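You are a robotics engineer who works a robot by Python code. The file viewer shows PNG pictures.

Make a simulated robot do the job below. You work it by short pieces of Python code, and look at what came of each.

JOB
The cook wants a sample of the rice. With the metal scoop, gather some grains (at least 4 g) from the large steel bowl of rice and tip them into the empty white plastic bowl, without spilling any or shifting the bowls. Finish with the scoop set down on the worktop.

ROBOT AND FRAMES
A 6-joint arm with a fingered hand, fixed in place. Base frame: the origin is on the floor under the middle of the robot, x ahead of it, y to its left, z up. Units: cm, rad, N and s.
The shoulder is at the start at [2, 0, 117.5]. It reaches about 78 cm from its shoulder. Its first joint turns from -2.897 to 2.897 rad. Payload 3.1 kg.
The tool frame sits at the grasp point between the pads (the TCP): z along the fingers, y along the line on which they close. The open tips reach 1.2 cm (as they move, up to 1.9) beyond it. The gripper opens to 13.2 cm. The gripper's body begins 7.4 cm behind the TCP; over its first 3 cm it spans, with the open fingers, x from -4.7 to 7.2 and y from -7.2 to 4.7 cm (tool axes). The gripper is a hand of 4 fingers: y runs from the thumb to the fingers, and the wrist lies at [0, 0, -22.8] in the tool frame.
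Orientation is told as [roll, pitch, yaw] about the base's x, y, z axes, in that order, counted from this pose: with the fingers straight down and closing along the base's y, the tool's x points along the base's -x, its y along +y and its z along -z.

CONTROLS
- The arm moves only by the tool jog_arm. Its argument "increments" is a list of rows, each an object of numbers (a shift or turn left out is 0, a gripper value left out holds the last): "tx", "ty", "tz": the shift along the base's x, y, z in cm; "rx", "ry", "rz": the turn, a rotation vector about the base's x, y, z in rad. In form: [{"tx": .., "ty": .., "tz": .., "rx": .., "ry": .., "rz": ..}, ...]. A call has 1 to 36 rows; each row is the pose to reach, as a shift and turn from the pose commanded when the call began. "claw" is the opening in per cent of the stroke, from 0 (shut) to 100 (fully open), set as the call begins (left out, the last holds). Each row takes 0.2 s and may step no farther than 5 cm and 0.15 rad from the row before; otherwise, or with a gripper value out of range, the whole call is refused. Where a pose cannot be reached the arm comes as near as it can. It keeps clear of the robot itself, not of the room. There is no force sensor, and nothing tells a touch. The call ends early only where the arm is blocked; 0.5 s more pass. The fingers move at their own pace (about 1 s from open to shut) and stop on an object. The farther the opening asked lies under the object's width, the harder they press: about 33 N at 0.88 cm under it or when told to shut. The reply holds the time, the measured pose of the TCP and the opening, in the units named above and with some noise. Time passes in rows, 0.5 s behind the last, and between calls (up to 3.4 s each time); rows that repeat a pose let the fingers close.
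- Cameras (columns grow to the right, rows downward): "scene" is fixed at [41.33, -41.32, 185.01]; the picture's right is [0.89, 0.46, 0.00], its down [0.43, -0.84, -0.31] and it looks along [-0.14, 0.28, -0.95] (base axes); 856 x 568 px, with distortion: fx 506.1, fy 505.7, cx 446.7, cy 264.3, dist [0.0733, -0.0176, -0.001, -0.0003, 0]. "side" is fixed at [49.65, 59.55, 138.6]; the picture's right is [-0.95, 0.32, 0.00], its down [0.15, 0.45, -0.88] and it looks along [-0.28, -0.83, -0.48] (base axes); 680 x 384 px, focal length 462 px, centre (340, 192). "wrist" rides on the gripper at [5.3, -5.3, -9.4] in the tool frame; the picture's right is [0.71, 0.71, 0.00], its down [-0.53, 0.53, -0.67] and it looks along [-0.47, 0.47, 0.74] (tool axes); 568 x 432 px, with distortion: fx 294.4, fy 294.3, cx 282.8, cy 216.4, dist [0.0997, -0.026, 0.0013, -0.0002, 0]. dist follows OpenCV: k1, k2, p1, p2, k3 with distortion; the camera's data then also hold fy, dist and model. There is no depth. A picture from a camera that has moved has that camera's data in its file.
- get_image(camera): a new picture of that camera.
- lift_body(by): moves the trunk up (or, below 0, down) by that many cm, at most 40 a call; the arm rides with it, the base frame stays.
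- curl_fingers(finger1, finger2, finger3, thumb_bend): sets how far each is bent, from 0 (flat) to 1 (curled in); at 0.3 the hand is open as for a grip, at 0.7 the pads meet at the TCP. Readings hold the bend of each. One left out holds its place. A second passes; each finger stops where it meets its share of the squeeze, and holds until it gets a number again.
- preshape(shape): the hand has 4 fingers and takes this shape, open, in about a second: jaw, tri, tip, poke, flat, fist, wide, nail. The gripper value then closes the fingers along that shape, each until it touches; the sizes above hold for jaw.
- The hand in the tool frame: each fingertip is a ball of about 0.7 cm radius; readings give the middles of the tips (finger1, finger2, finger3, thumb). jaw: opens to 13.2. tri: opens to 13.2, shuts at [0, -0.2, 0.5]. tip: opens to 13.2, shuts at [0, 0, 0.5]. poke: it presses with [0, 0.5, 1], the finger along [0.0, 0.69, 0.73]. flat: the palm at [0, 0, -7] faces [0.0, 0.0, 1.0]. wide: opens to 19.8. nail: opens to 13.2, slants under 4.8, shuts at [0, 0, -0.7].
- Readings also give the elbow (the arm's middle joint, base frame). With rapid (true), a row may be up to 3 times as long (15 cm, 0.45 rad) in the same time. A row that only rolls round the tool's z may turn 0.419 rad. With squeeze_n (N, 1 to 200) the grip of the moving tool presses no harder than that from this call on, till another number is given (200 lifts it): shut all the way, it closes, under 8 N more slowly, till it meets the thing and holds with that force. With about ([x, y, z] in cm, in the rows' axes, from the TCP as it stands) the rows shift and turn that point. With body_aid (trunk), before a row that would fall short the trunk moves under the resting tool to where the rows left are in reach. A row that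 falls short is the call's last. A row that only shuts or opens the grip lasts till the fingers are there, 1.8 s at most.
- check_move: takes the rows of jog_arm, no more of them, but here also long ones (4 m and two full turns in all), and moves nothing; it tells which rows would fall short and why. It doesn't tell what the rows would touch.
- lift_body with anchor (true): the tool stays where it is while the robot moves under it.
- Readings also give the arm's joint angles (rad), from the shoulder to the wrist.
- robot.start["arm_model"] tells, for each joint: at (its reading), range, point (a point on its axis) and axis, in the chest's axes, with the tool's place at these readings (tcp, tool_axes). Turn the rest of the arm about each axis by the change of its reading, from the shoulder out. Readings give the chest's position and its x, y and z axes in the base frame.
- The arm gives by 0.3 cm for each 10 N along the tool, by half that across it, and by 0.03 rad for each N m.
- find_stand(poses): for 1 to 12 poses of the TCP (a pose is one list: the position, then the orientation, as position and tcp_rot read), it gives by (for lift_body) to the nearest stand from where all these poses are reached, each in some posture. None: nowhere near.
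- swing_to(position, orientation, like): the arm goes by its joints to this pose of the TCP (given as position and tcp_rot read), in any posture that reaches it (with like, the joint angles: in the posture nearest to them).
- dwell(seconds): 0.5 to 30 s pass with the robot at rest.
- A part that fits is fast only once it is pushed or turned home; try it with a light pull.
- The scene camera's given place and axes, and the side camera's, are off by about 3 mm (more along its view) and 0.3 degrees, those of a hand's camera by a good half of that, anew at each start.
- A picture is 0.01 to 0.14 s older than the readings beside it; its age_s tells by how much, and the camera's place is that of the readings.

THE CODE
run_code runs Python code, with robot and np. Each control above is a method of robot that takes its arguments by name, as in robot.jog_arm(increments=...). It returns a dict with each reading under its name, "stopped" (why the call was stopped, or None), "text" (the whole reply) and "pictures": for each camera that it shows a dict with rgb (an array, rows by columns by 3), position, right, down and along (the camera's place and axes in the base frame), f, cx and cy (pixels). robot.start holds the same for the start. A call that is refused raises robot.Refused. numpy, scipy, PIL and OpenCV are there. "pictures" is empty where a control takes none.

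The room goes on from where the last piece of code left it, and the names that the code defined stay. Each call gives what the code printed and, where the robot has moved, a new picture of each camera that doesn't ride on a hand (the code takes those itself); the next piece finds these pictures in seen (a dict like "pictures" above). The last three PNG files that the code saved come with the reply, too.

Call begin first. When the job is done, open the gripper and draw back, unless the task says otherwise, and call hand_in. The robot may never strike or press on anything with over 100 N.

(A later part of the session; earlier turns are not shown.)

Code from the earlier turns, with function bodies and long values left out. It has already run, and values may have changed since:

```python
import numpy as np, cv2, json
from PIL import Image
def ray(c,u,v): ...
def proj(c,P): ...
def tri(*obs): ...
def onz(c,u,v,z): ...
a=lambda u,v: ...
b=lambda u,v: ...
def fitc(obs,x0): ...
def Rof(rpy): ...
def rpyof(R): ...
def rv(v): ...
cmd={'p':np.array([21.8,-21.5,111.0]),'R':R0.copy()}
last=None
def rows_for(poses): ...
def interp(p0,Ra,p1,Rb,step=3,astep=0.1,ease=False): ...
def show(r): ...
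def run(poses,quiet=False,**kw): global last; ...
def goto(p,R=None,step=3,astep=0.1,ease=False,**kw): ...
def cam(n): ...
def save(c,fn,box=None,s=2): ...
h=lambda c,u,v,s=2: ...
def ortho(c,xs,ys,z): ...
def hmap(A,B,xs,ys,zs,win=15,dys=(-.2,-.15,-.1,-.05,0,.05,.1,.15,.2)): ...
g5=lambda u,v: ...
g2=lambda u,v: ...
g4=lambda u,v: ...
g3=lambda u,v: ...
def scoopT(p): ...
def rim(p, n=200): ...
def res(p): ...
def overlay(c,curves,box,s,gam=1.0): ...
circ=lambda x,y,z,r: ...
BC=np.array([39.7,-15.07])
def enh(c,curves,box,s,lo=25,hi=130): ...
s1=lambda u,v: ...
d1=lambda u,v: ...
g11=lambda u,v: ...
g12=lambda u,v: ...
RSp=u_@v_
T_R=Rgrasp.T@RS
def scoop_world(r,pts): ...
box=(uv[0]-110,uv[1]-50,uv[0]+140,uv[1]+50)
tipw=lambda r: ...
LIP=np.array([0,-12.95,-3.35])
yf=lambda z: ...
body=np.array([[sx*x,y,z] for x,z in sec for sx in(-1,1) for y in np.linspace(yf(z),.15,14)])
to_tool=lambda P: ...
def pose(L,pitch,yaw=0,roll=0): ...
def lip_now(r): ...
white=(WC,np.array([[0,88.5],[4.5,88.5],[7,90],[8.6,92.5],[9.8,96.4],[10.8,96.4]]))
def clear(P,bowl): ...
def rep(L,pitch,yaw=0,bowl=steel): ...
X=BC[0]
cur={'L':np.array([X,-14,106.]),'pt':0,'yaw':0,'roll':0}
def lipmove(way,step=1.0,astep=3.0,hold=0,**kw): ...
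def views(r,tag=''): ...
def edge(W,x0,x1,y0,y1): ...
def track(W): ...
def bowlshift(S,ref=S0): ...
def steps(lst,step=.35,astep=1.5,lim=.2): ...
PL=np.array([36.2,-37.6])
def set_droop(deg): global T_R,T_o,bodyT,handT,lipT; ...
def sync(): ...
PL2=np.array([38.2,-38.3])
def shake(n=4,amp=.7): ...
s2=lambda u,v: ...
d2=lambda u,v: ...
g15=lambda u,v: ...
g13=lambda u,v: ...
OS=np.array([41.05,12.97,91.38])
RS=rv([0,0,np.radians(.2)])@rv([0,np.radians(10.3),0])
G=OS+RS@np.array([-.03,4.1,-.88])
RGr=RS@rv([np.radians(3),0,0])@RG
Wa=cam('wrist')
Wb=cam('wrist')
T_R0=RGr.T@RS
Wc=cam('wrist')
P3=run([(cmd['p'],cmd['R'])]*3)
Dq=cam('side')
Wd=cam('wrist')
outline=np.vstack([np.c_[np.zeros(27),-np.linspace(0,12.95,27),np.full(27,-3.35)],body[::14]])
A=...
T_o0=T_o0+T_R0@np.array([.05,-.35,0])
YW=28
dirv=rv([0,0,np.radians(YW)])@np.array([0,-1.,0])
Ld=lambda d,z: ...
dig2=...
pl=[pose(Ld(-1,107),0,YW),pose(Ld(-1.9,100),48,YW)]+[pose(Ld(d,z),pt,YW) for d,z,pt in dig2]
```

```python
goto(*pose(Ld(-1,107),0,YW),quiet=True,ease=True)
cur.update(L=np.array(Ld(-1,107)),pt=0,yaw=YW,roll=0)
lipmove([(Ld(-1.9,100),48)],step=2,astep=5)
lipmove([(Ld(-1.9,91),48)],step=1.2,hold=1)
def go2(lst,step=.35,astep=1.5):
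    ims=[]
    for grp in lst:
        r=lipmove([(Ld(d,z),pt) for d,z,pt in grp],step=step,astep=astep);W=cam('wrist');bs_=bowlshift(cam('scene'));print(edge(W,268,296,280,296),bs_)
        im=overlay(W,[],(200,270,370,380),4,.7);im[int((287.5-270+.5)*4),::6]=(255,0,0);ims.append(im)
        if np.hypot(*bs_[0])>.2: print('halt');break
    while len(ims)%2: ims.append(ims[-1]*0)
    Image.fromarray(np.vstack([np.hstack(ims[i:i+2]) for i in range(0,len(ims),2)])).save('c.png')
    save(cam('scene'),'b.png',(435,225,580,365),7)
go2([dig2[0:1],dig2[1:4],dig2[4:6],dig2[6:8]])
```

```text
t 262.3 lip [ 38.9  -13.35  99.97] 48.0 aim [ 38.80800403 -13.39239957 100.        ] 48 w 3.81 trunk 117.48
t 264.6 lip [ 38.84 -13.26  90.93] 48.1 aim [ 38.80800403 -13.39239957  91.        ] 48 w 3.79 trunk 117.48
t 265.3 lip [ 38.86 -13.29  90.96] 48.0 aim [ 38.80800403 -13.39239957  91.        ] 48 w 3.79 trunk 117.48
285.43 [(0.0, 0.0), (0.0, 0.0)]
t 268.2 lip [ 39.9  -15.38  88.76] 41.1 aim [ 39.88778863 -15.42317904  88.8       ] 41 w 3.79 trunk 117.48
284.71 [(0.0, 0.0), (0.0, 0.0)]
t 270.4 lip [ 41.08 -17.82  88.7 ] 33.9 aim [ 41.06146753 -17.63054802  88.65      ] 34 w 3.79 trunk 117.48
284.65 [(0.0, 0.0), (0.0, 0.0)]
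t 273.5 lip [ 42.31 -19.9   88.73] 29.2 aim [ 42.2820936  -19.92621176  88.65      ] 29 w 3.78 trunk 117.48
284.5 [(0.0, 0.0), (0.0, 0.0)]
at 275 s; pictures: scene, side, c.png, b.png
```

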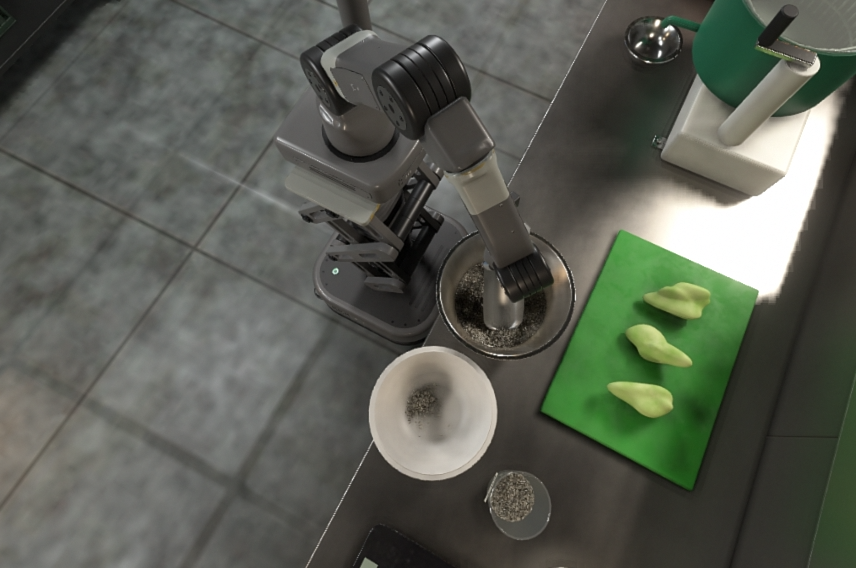

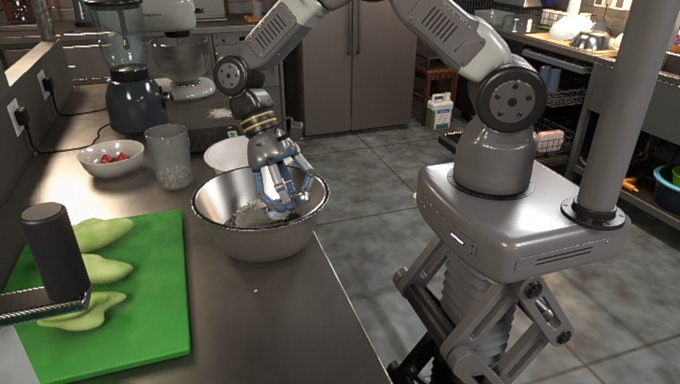

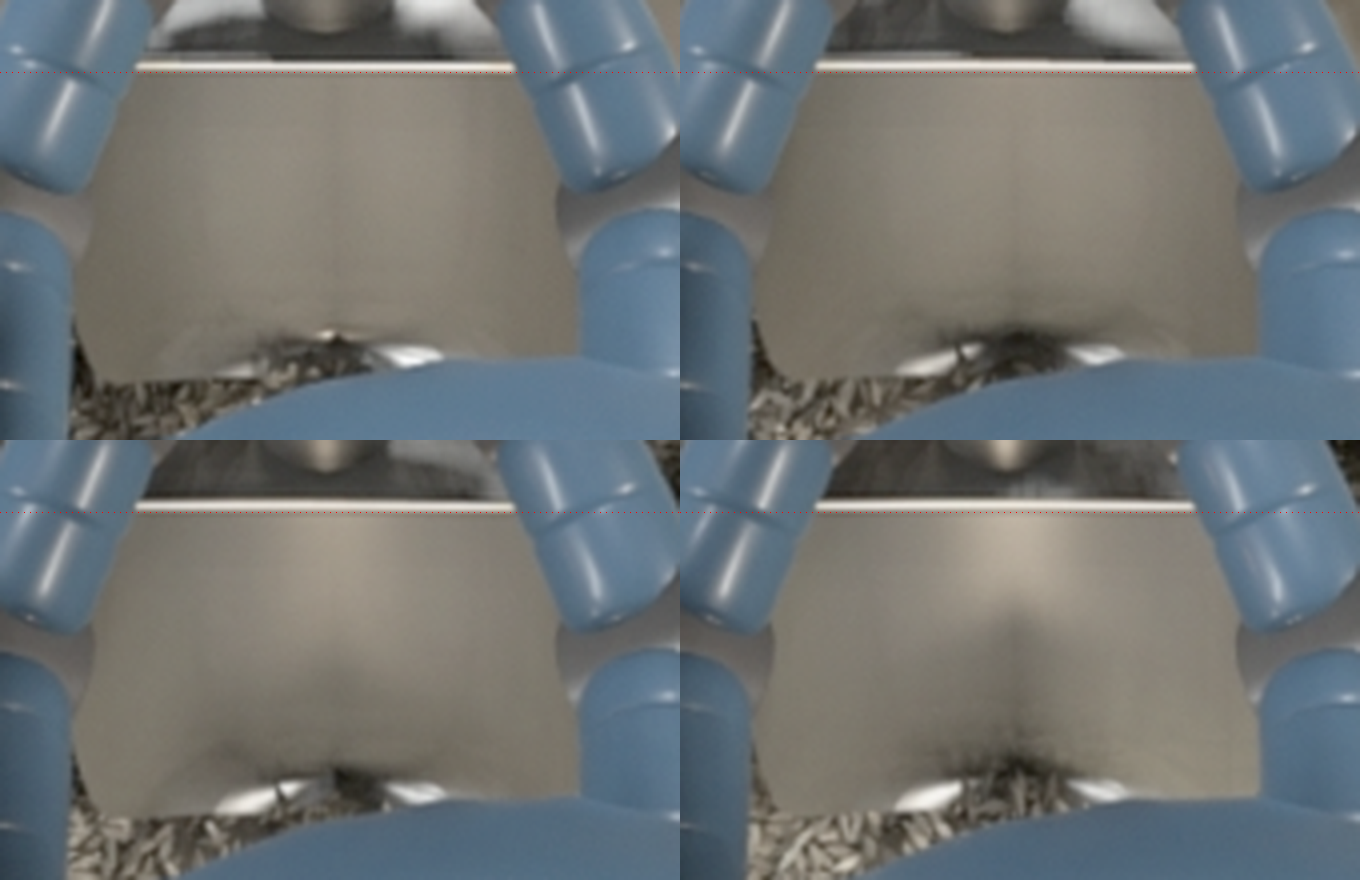

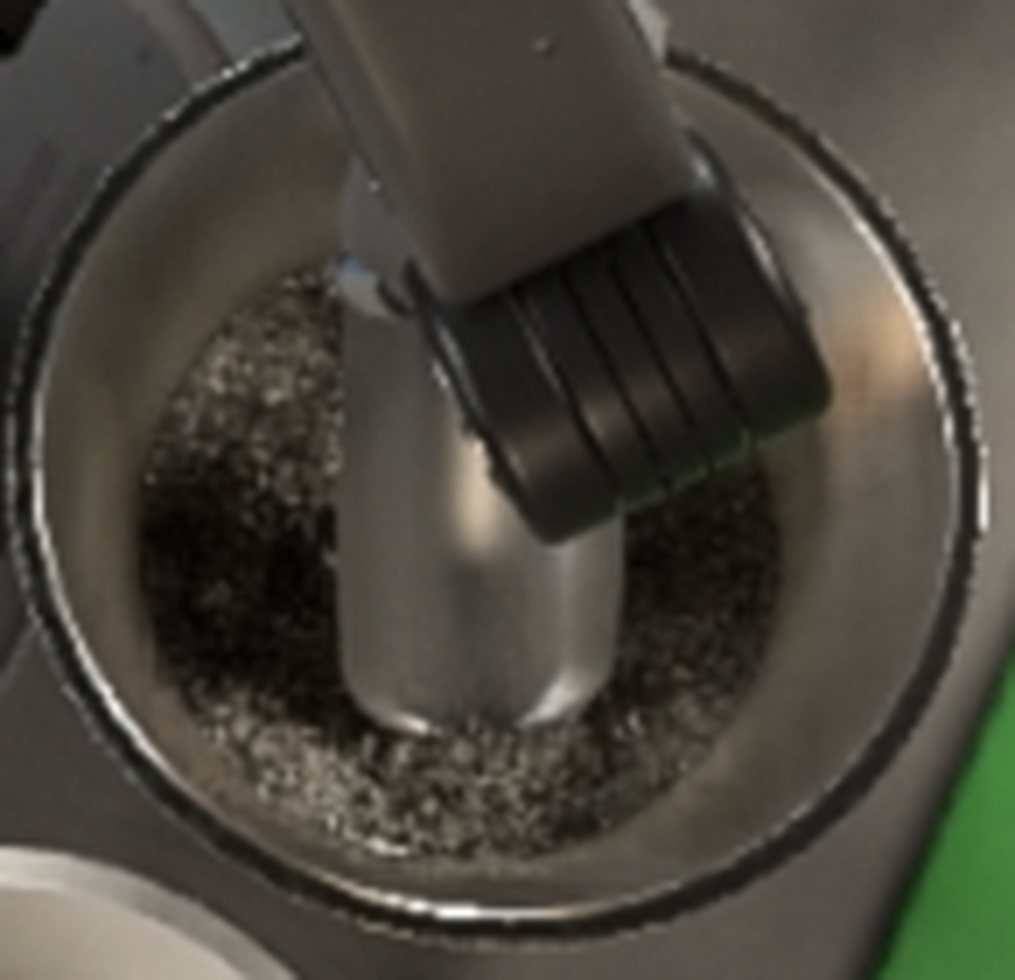

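```python
go2([[(6.4,88.68,27.5)],[(7.1,88.9,26)],[(7.7,89.3,24.5)],[(8.1,89.75,23)],[(8.3,90.5,21),(8.5,91.2,19)],dig2[14:16]],step=.3,astep=1)
```

```text
t 280.0 lip [ 42.64 -20.78  88.65] 27.4 aim [ 42.704618   -20.72086459  88.68      ] 27.5 w 3.78 trunk 117.48
284.25 [(0.0, 0.0), (0.0, 0.0)]
t 282.2 lip [ 43.01 -21.33  88.86] 26.2 aim [ 43.0332481  -21.33892791  88.9       ] 26 w 3.83 trunk 117.48
284.36 [(0.0, 0.0), (0.0, 0.0)]
t 284.4 lip [ 43.2  -21.87  89.26] 24.5 aim [ 43.31493103 -21.86869647  89.3       ] 24.5 w 3.83 trunk 117.48
285.42 [(0.0, 0.0), (0.0, 0.0)]
t 286.6 lip [ 43.41 -22.26  89.84] 23.0 aim [ 43.50271966 -22.2218755   89.75      ] 23 w 3.83 trunk 117.48
285.48 [(0.0, 0.0), (0.0, 0.0)]
t 289.6 lip [ 43.54 -22.5   91.01] 19.1 aim [ 43.69050828 -22.57505454  91.2       ] 19 w 3.83 trunk 117.48
286.8 [(0.0, 0.0), (0.0, 0.0)]
t 292.7 lip [ 43.95 -23.13  92.95] 13.7 aim [ 43.94871764 -23.06067572  93.        ] 13.5 w 3.83 trunk 117.48
284.43 [(0.0, 0.0), (0.0, 0.0)]
at 293 s; pictures: scene, side, c.png, b.png
```

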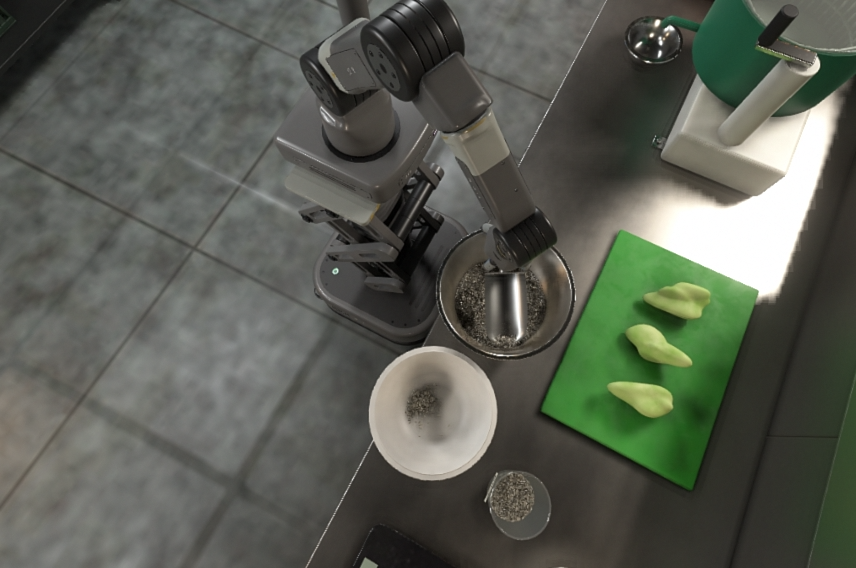

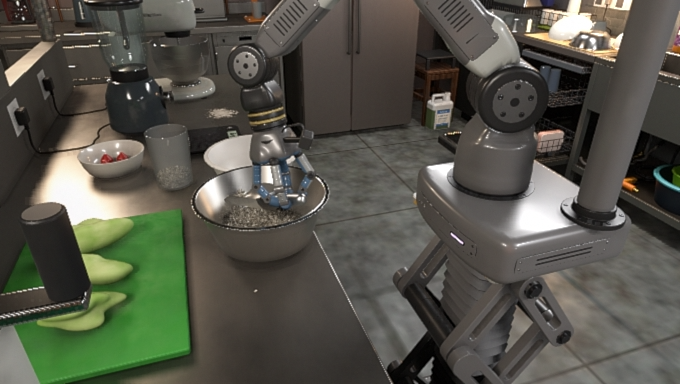

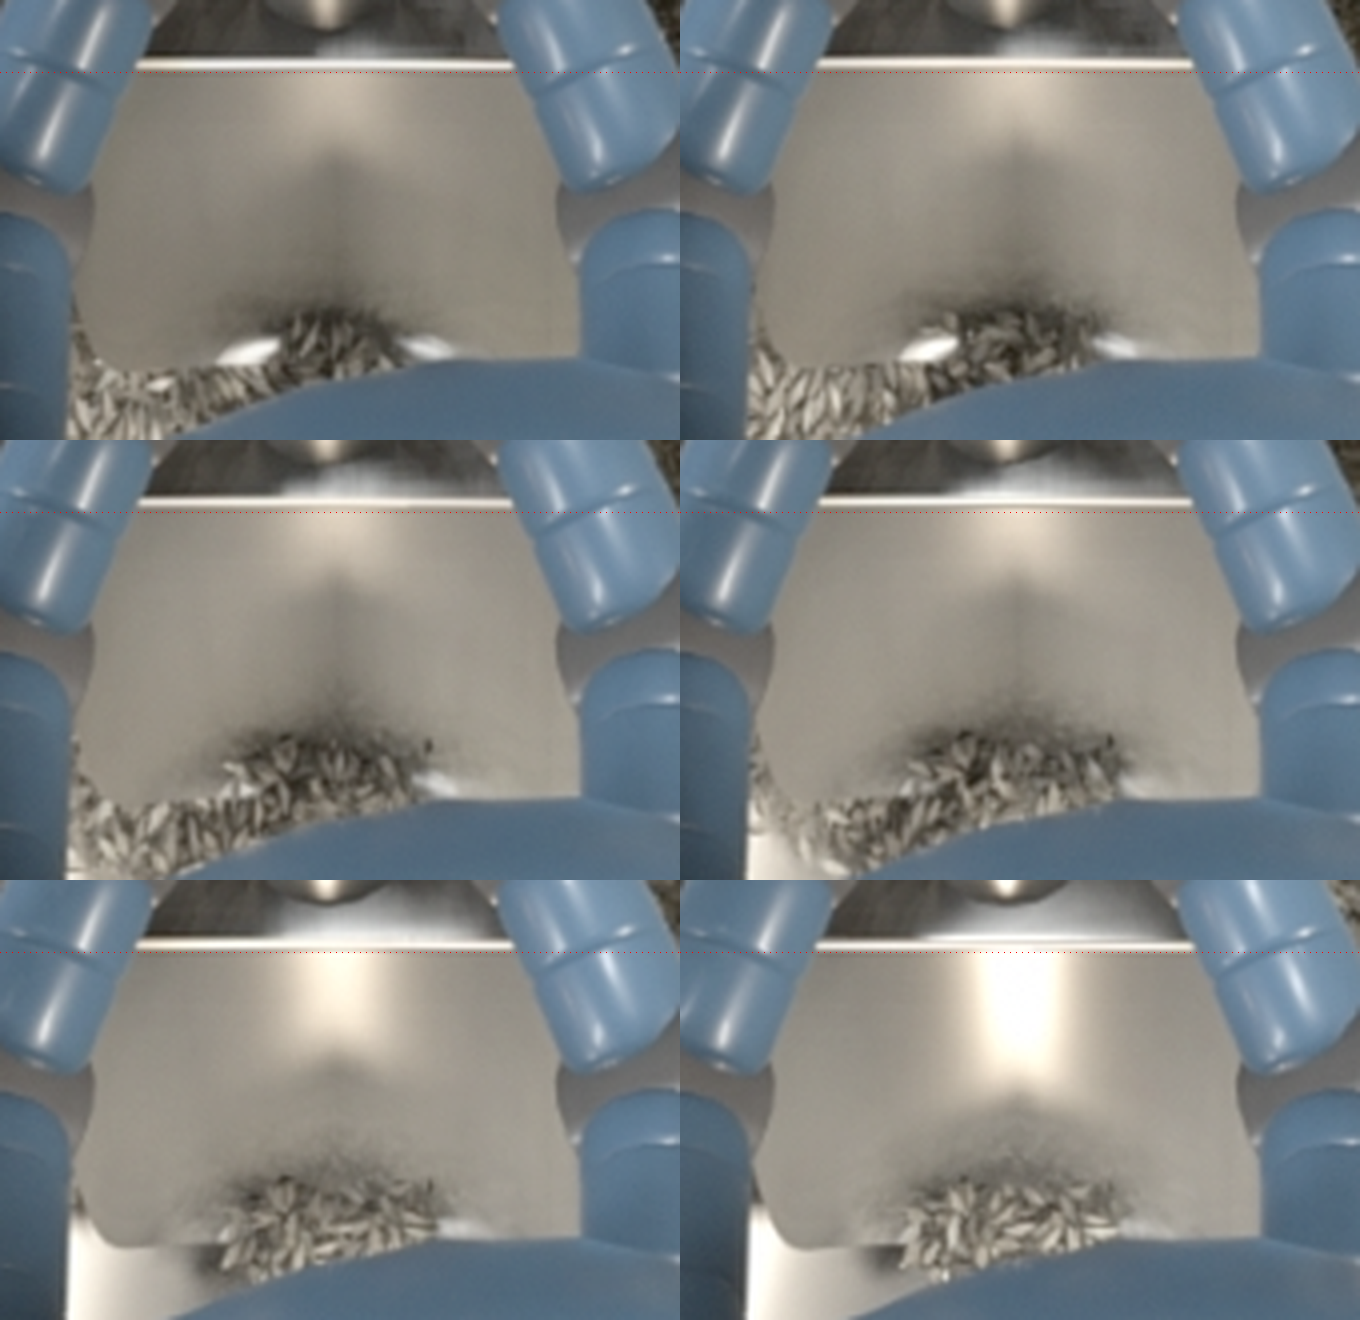

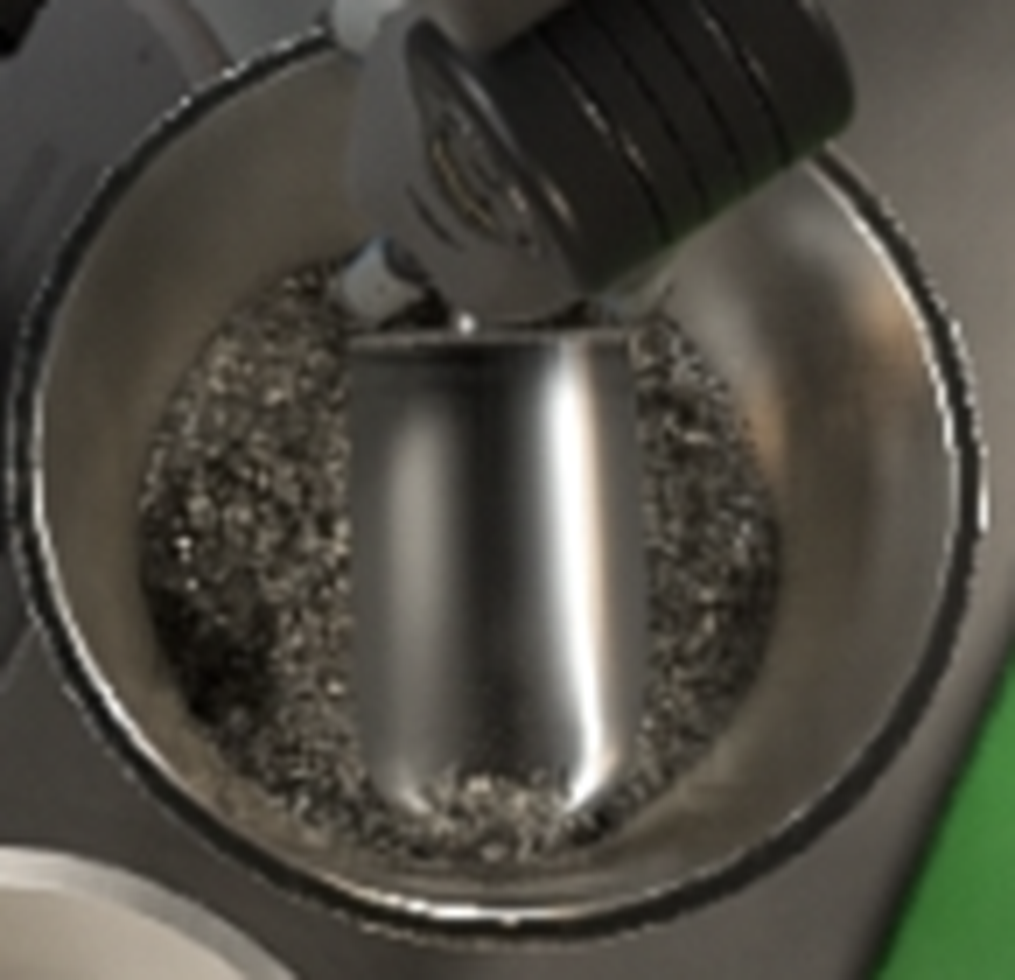

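```python
lipmove([(Ld(d,z),pt) for d,z,pt in dig2[16:19]],step=.35,astep=1)
lipmove([(Ld(d,z),pt) for d,z,pt in dig2[19:21]],step=.4,astep=1)
Wa=cam('wrist')
lipmove([(Ld(d,z),pt) for d,z,pt in dig2[21:]],step=.6,astep=2)
print(rep(Ld(3,111.5),-38,YW))
lipmove([(Ld(3,111.5),-38)],step=.6,astep=2,hold=5)
Wb=cam('wrist');S=cam('scene');print(bowlshift(S))
Image.fromarray(np.vstack([overlay(W,[],(200,270,370,380),5,.8) for W in (Wa,Wb)])).save('c.png')
save(S,'b.png',(435,215,580,365),7)
```

```text
t 295.9 lip [ 44.5  -23.87  96.8 ] 2.5 aim [ 44.39471563 -23.89947593  96.8       ] 2.5 w 3.82 trunk 117.48
t 298.7 lip [ 43.49 -22.07  99.9 ] -3.9 aim [ 43.4557725  -22.13358074 100.        ] -4 w 3.82 trunk 117.48
t 302.8 lip [ 41.59 -18.51 108.96] -29.8 aim [ 41.57788625 -18.60179037 109.        ] -30 w 3.82 trunk 117.48
(np.float64(14.07), np.float64(6.5), np.float64(2.51))
t 306.1 lip [ 41.08 -17.76 111.41] -37.9 aim [ 41.10841469 -17.71884278 111.5       ] -38 w 3.82 trunk 117.48
[(0.0, 0.0), (0.0, 0.0)]
at 306 s; pictures: scene, side, c.png, b.png
```

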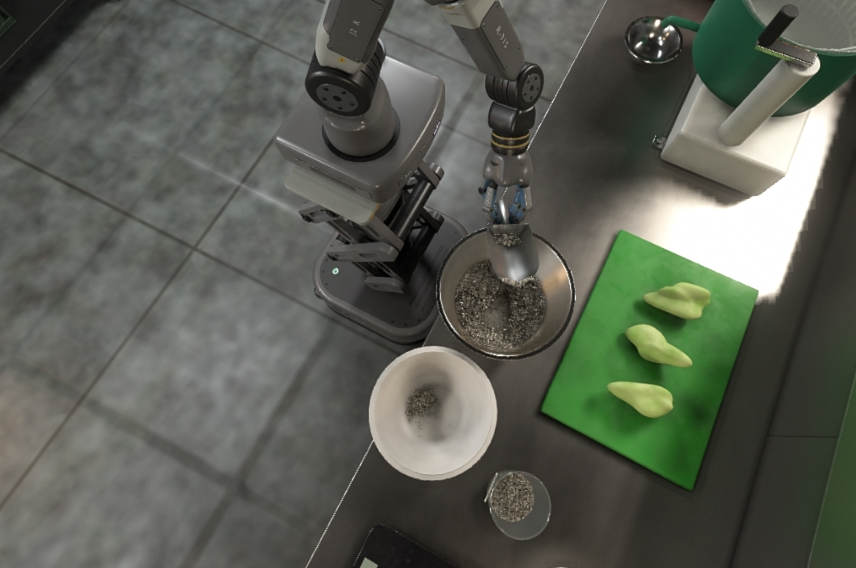

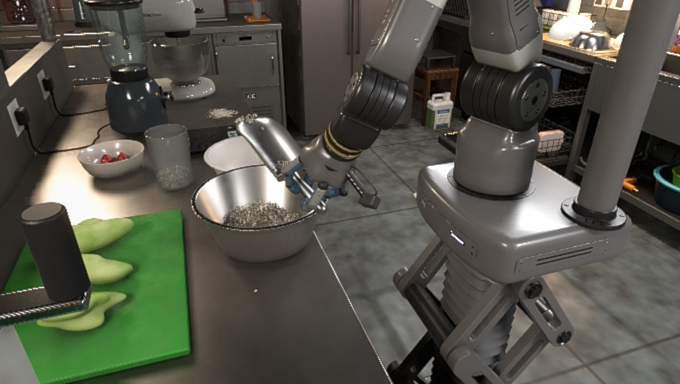

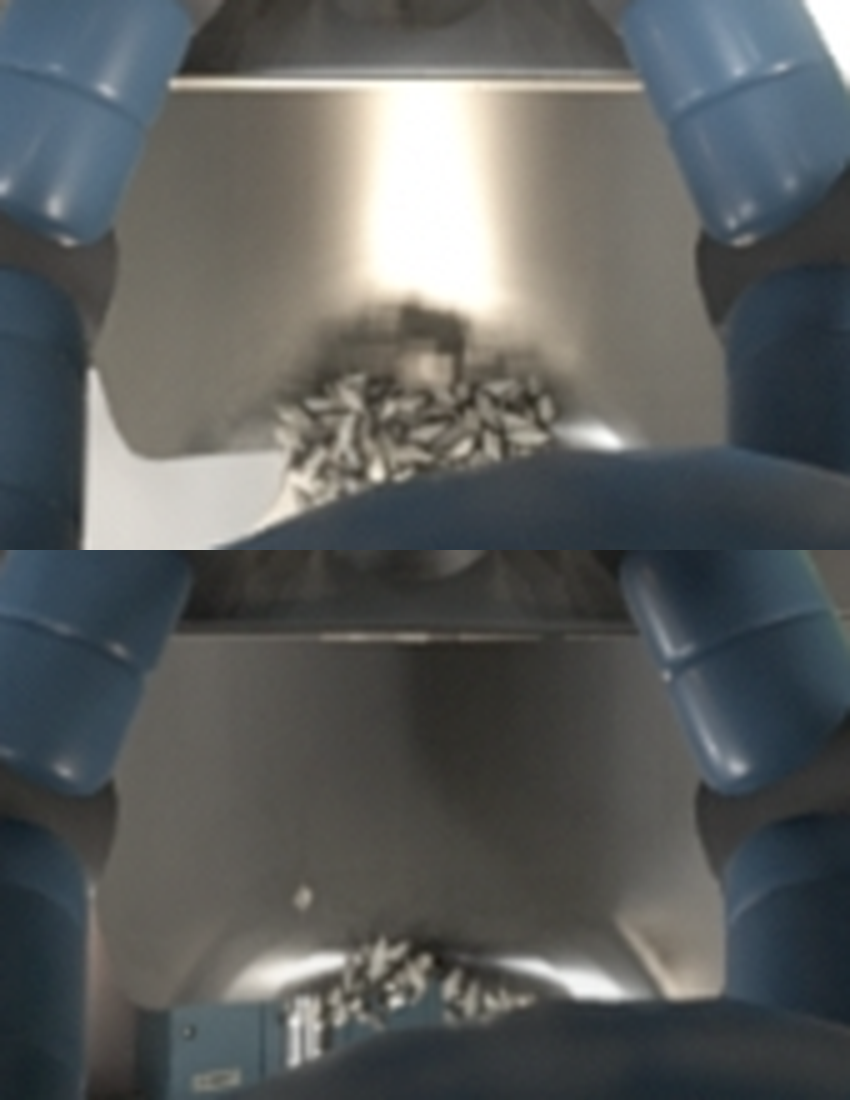

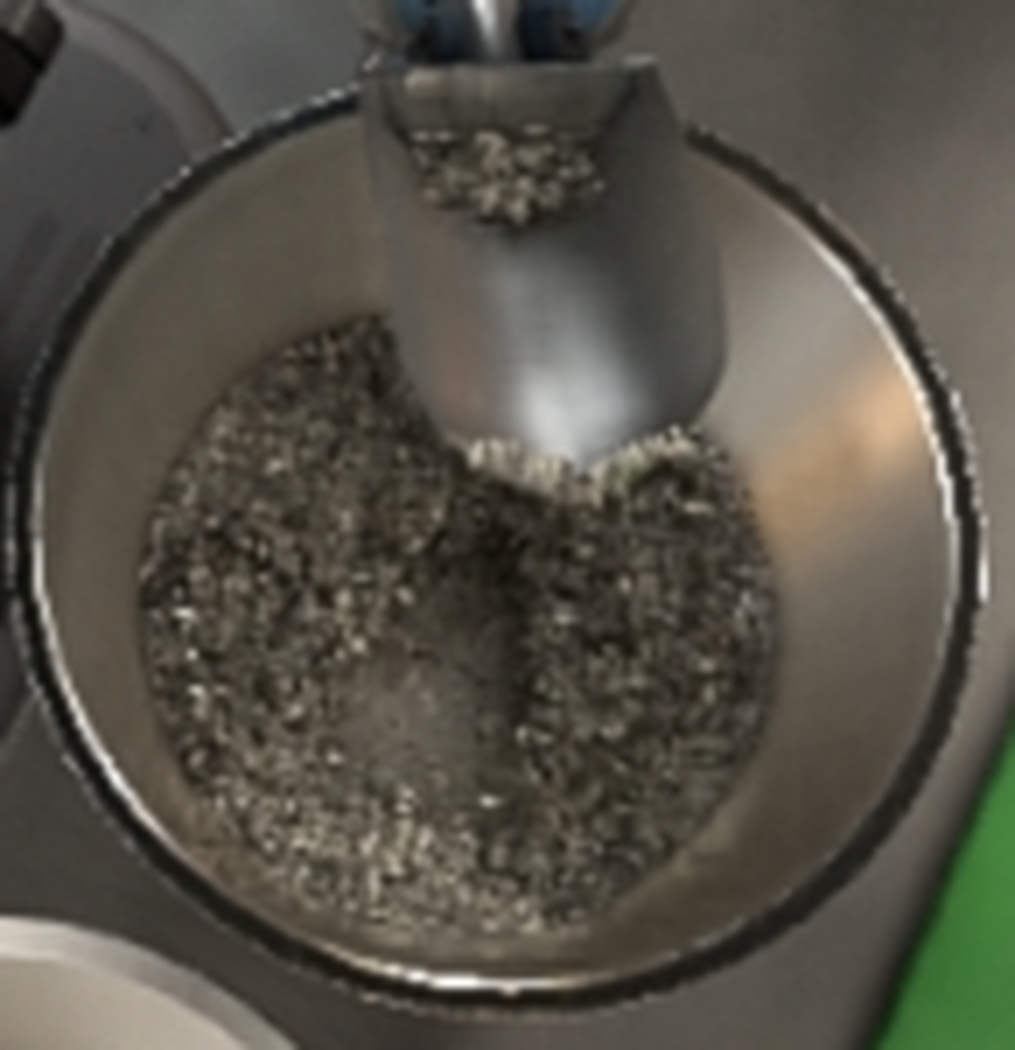

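```python
set_droop(1.6);sync()
seqA=[([X,-20,105.5],-20,10)]
seqB=[([*PL,105.5],-20,-10)]
seqC=[([*PL,101.5],0,-30),([*PL,97],14,-40),([*PL,94.5],25,-42),([*PL,93],32,-44),([*PL,92.3],40,-46)]
seqD=[([*PL,92.3],60,-55),([*PL,92.0],80,-66),([*PL2,92.0],95,-78),([*PL2,92.0],110,-84)]
for L,pt,yw in seqA+seqB+seqC+seqD:
    p,R=pose(L,pt,yw);print(np.round(L,1),pt,yw,np.array(rep(L,pt,yw)),np.array(rep(L,pt,yw,white)),np.linalg.norm(p-22.8*R[:,2]-[2,0,117.5]).round(1))
c=robot.check_move(increments=rows_for([pose(*w_) for w_ in seqA+seqB+seqC+seqD]))['text'];print(c)
if c.startswith('every'):
    lipmove(seqA,step=.7,astep=2,hold=2);Wa=cam('wrist')
    lipmove(seqB,step=.8,astep=2);Wb=cam('wrist')
    lipmove(seqC[:2],step=.7,astep=2.5);Wc=cam('wrist')
    ims=[overlay(W,[],(200,270,370,380),4,.8) for W in (Wa,Wb,Wc,Wc)]
    Image.fromarray(np.vstack([np.hstack(ims[:2]),np.hstack(ims[2:])])).save('c.png')
```

```text
[ 39.7 -20.  105.5] -20 10 [9.62 4.62 2.16] [12.38 14.92 22.12] 34.2
[ 36.2 -37.6 105.5] -20 -10 [8.81 2.87 4.59] [8.95 5.31 7.31] 41.1
[ 36.2 -37.6 101.5] 0 -30 [6.94 3.2  4.48] [6.93 5.1  7.68] 49.2
[ 36.2 -37.6  97. ] 14 -40 [5.53 2.14 3.74] [4.7  2.85 5.99] 51.1
[ 36.2 -37.6  94.5] 25 -42 [5.84 2.3  3.96] [4.03 2.28 5.48] 51.0
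[ 36.2 -37.6  93. ] 32 -44 [6.34 2.64 4.14] [3.98 2.17 5.24] 51.0
[ 36.2 -37.6  92.3] 40 -46 [6.86 3.7  5.33] [3.8  3.   5.92] 51.2
[ 36.2 -37.6  92.3] 60 -55 [7.86 6.8  9.53] [3.74 4.62 9.59] 50.9
[ 36.2 -37.6  92. ] 80 -66 [ 8.75  8.48 11.98] [ 3.19  3.83 10.12] 48.8
[ 38.2 -38.3  92. ] 95 -78 [ 9.13  8.95 12.32] [3.32 4.6  8.02] 46.2
[ 38.2 -38.3  92. ] 110 -84 [ 9.33  9.14 12.09] [3.1  3.34 5.35] 45.7
every row is in reach
fingertips at the last pose, as now bent (base frame): [[29.8, -40.4, 108.8], [30.4, -40.2, 106.4], [30.3, -37.8, 106.4], [29.4, -37.7, 108.9]]
t 309.0 lip [ 39.74 -19.88 105.52] -20.2 aim [ 39.7 -20.  105.5] -20 w 3.8 trunk 117.48
t 314.1 lip [ 36.05 -37.73 105.59] -20.0 aim [ 36.2 -37.6 105.5] -20 w 3.82 trunk 117.45
t 318.4 lip [ 36.04 -37.53  97.  ] 13.7 aim [ 36.2 -37.6  97. ] 14 w 3.82 trunk 117.45
at 319 s; pictures: scene, side, c.png
```

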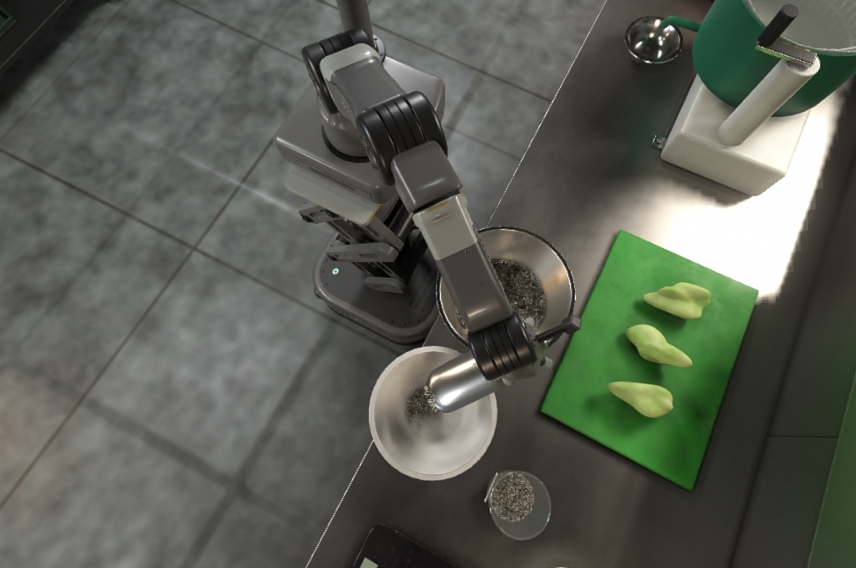

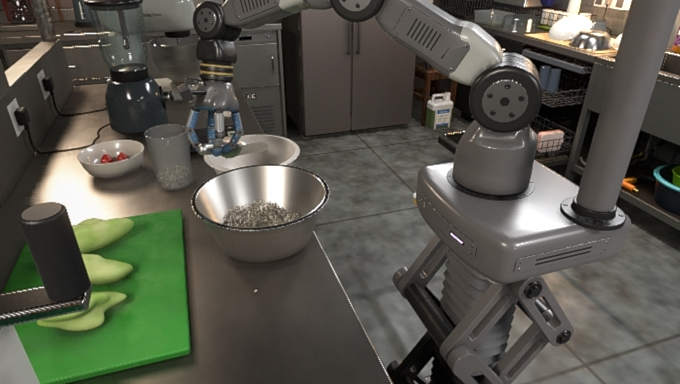

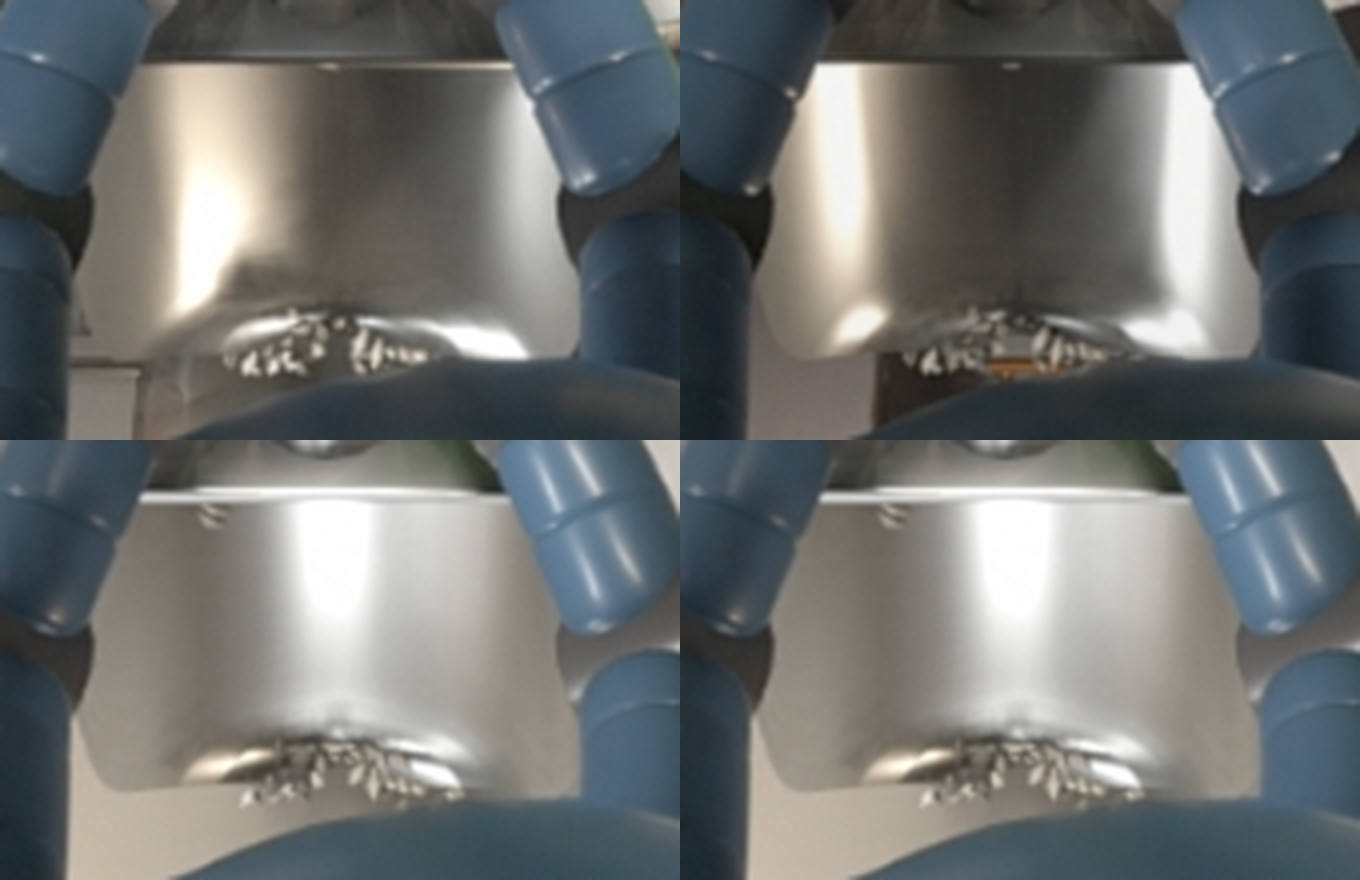

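```python
set_droop(2.2);sync()
lipmove(seqC[2:],step=.4,astep=1.3);Wa=cam('wrist')
lipmove(seqD[:2],step=.4,astep=1.8);Wb=cam('wrist')
lipmove(seqD[2:],step=.4,astep=2,hold=2);Wc=cam('wrist')
shake(4,1.0);Wd=cam('wrist')
ims=[overlay(W,[],(200,270,370,380),4,.8) for W in (Wa,Wb,Wc,Wd)]
Image.fromarray(np.vstack([np.hstack(ims[:2]),np.hstack(ims[2:])])).save('c.png')
print(bowlshift(cam('scene')))
```

```text
t 323.6 lip [ 36.27 -37.48  92.33] 40.1 aim [ 36.2 -37.6  92.3] 40 w 3.82 trunk 117.47
t 329.1 lip [ 36.01 -37.63  92.09] 79.8 aim [ 36.2 -37.6  92. ] 80 w 3.79 trunk 117.5
t 334.2 lip [ 38.11 -38.23  91.94] 70.3 aim [ 38.2 -38.3  92. ] 110 w 3.79 trunk 117.5
[(0.0, 0.0), (0.0, 0.0)]
at 337 s; pictures: scene, side, c.png
```

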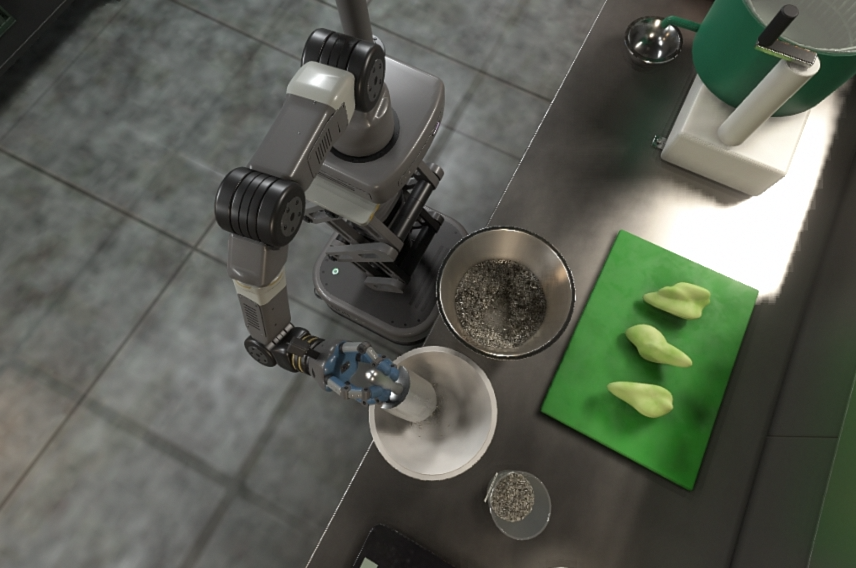

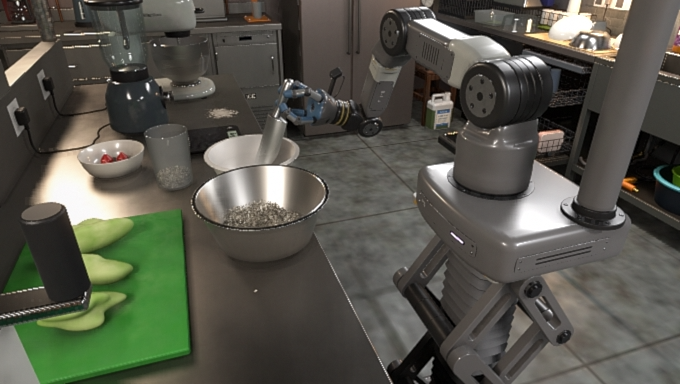

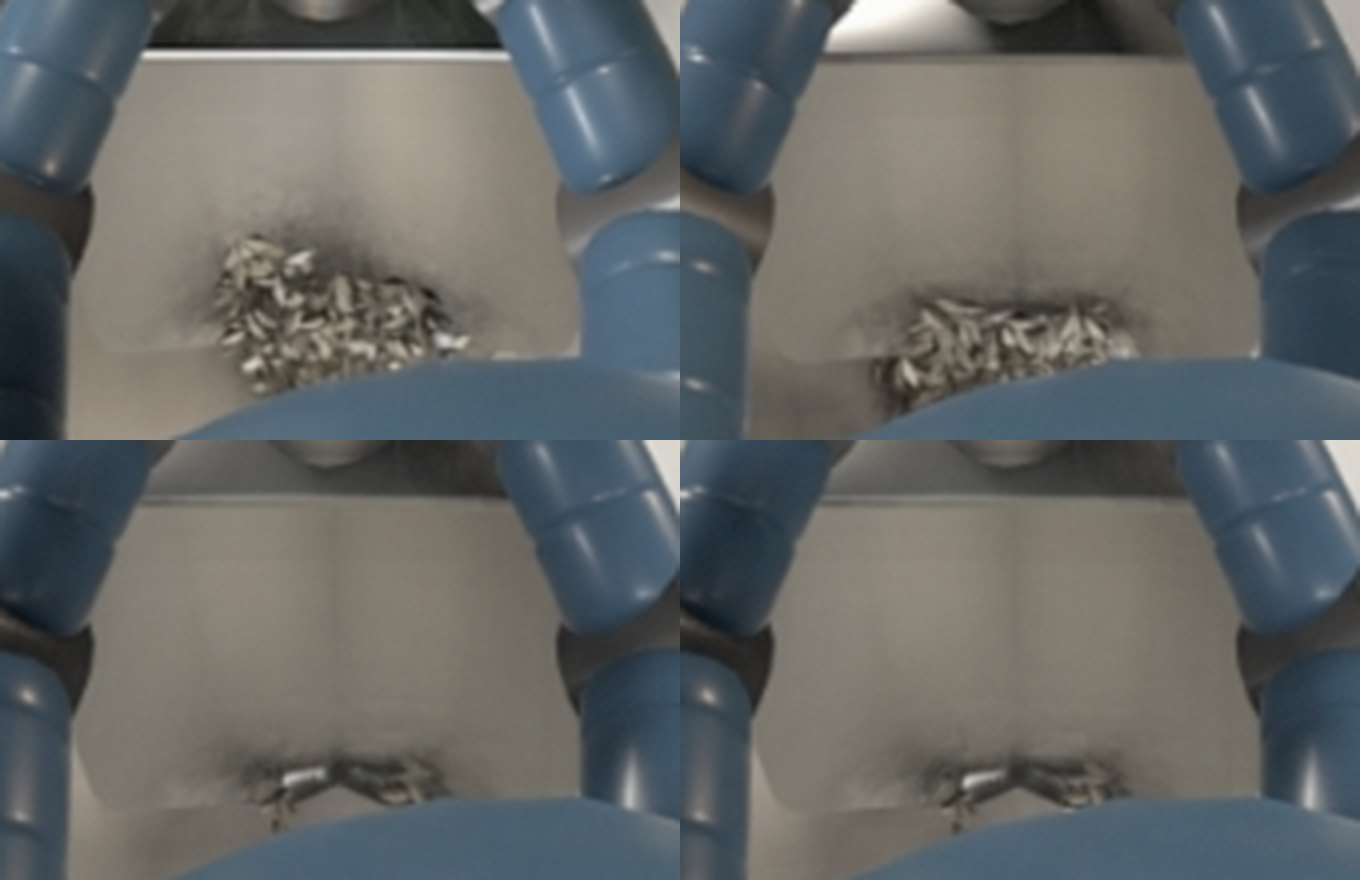

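```python
back=[([*PL2,92.5],90,-75),([*PL,93],60,-52),([*PL,95],32,-42),([*PL,99],12,-35),([*PL,105],-15,-12)]
lipmove(back,step=.9,astep=3.5)
lipmove([([X,-18,104.5],-10,5)],step=1.0,astep=3)
S=cam('scene');W=cam('wrist');print(bowlshift(S));save(S,'b.png',(360,220,590,490),4.5)
Image.fromarray(np.hstack([overlay(W,[(scoop_world(last,outline),(255,0,0))],(190,40,380,380),3,.8)])).save('a.png')
YW=100;dirv=rv([0,0,np.radians(YW)])@np.array([0,-1.,0])
dig3=[(-1.9,91,48),(-1.7,89.5,48),(-.6,88.95,44),(.4,88.8,41),(1.6,88.7,37.5),(2.9,88.65,34),(4.2,88.62,31),(5.5,88.62,29),(6.4,88.68,27.5),(7.1,88.95,26),(7.7,89.35,24.5),(8.1,89.8,23),(8.3,90.5,21),(8.5,91.2,19),(8.75,92,16.5),(9.05,93,13.5),(9.4,94.2,10),(9.7,95.5,6),(10,96.8,2.5),(9.4,98,0),(8,100,-4),(5,105,-17)]
pl=[pose([X,-15,104],5,50),pose(Ld(-1,103),15,YW),pose(Ld(-1.9,100),48,YW)]+[pose(Ld(d,z),pt,YW) for d,z,pt in dig3]+[pose([X+1,-17,107],-22,50),pose([X,-18,111],-36,20)]
print(robot.check_move(increments=rows_for(pl))['text'])
print([round(float(np.linalg.norm(p-22.8*R[:,2]-[2,0,117.5])),1) for p,R in pl])
```

```text
t 345.9 lip [ 36.2  -37.51 105.15] -15.0 aim [ 36.2 -37.6 105. ] -15 w 3.8 trunk 117.47
t 351.1 lip [ 39.51 -18.   104.4 ] -9.7 aim [ 39.7 -18.  104.5] -10 w 3.8 trunk 117.57
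[(0.0, 0.0), (0.0, 0.0)]
would fall short: row 26, 27 (row 26: joint 3 at its end (1 is at the shoulder); short by 5.5 cm and 0.419 rad; another posture of the arm reaches the last pose; with body_aid the robot looks for a place from which the rows are in reach)
fingertips at the last pose, as now bent (base frame): [[35.2, -2.1, 101.9], [35.7, -3.9, 103.5], [33.5, -4.8, 103.4], [32.6, -2.9, 101.8]]
[29.9, 35.0, 47.0, 45.5, 45.6, 44.7, 44.2, 43.6, 43.2, 42.9, 43.1, 43.2, 43.1, 43.0, 42.6, 41.9, 41.3, 40.4, 39.5, 38.4, 37.1, 36.1, 34.8, 32.6, 27.5, 20.4, 29.5]
at 351 s; pictures: scene, side, b.png, a.png
```

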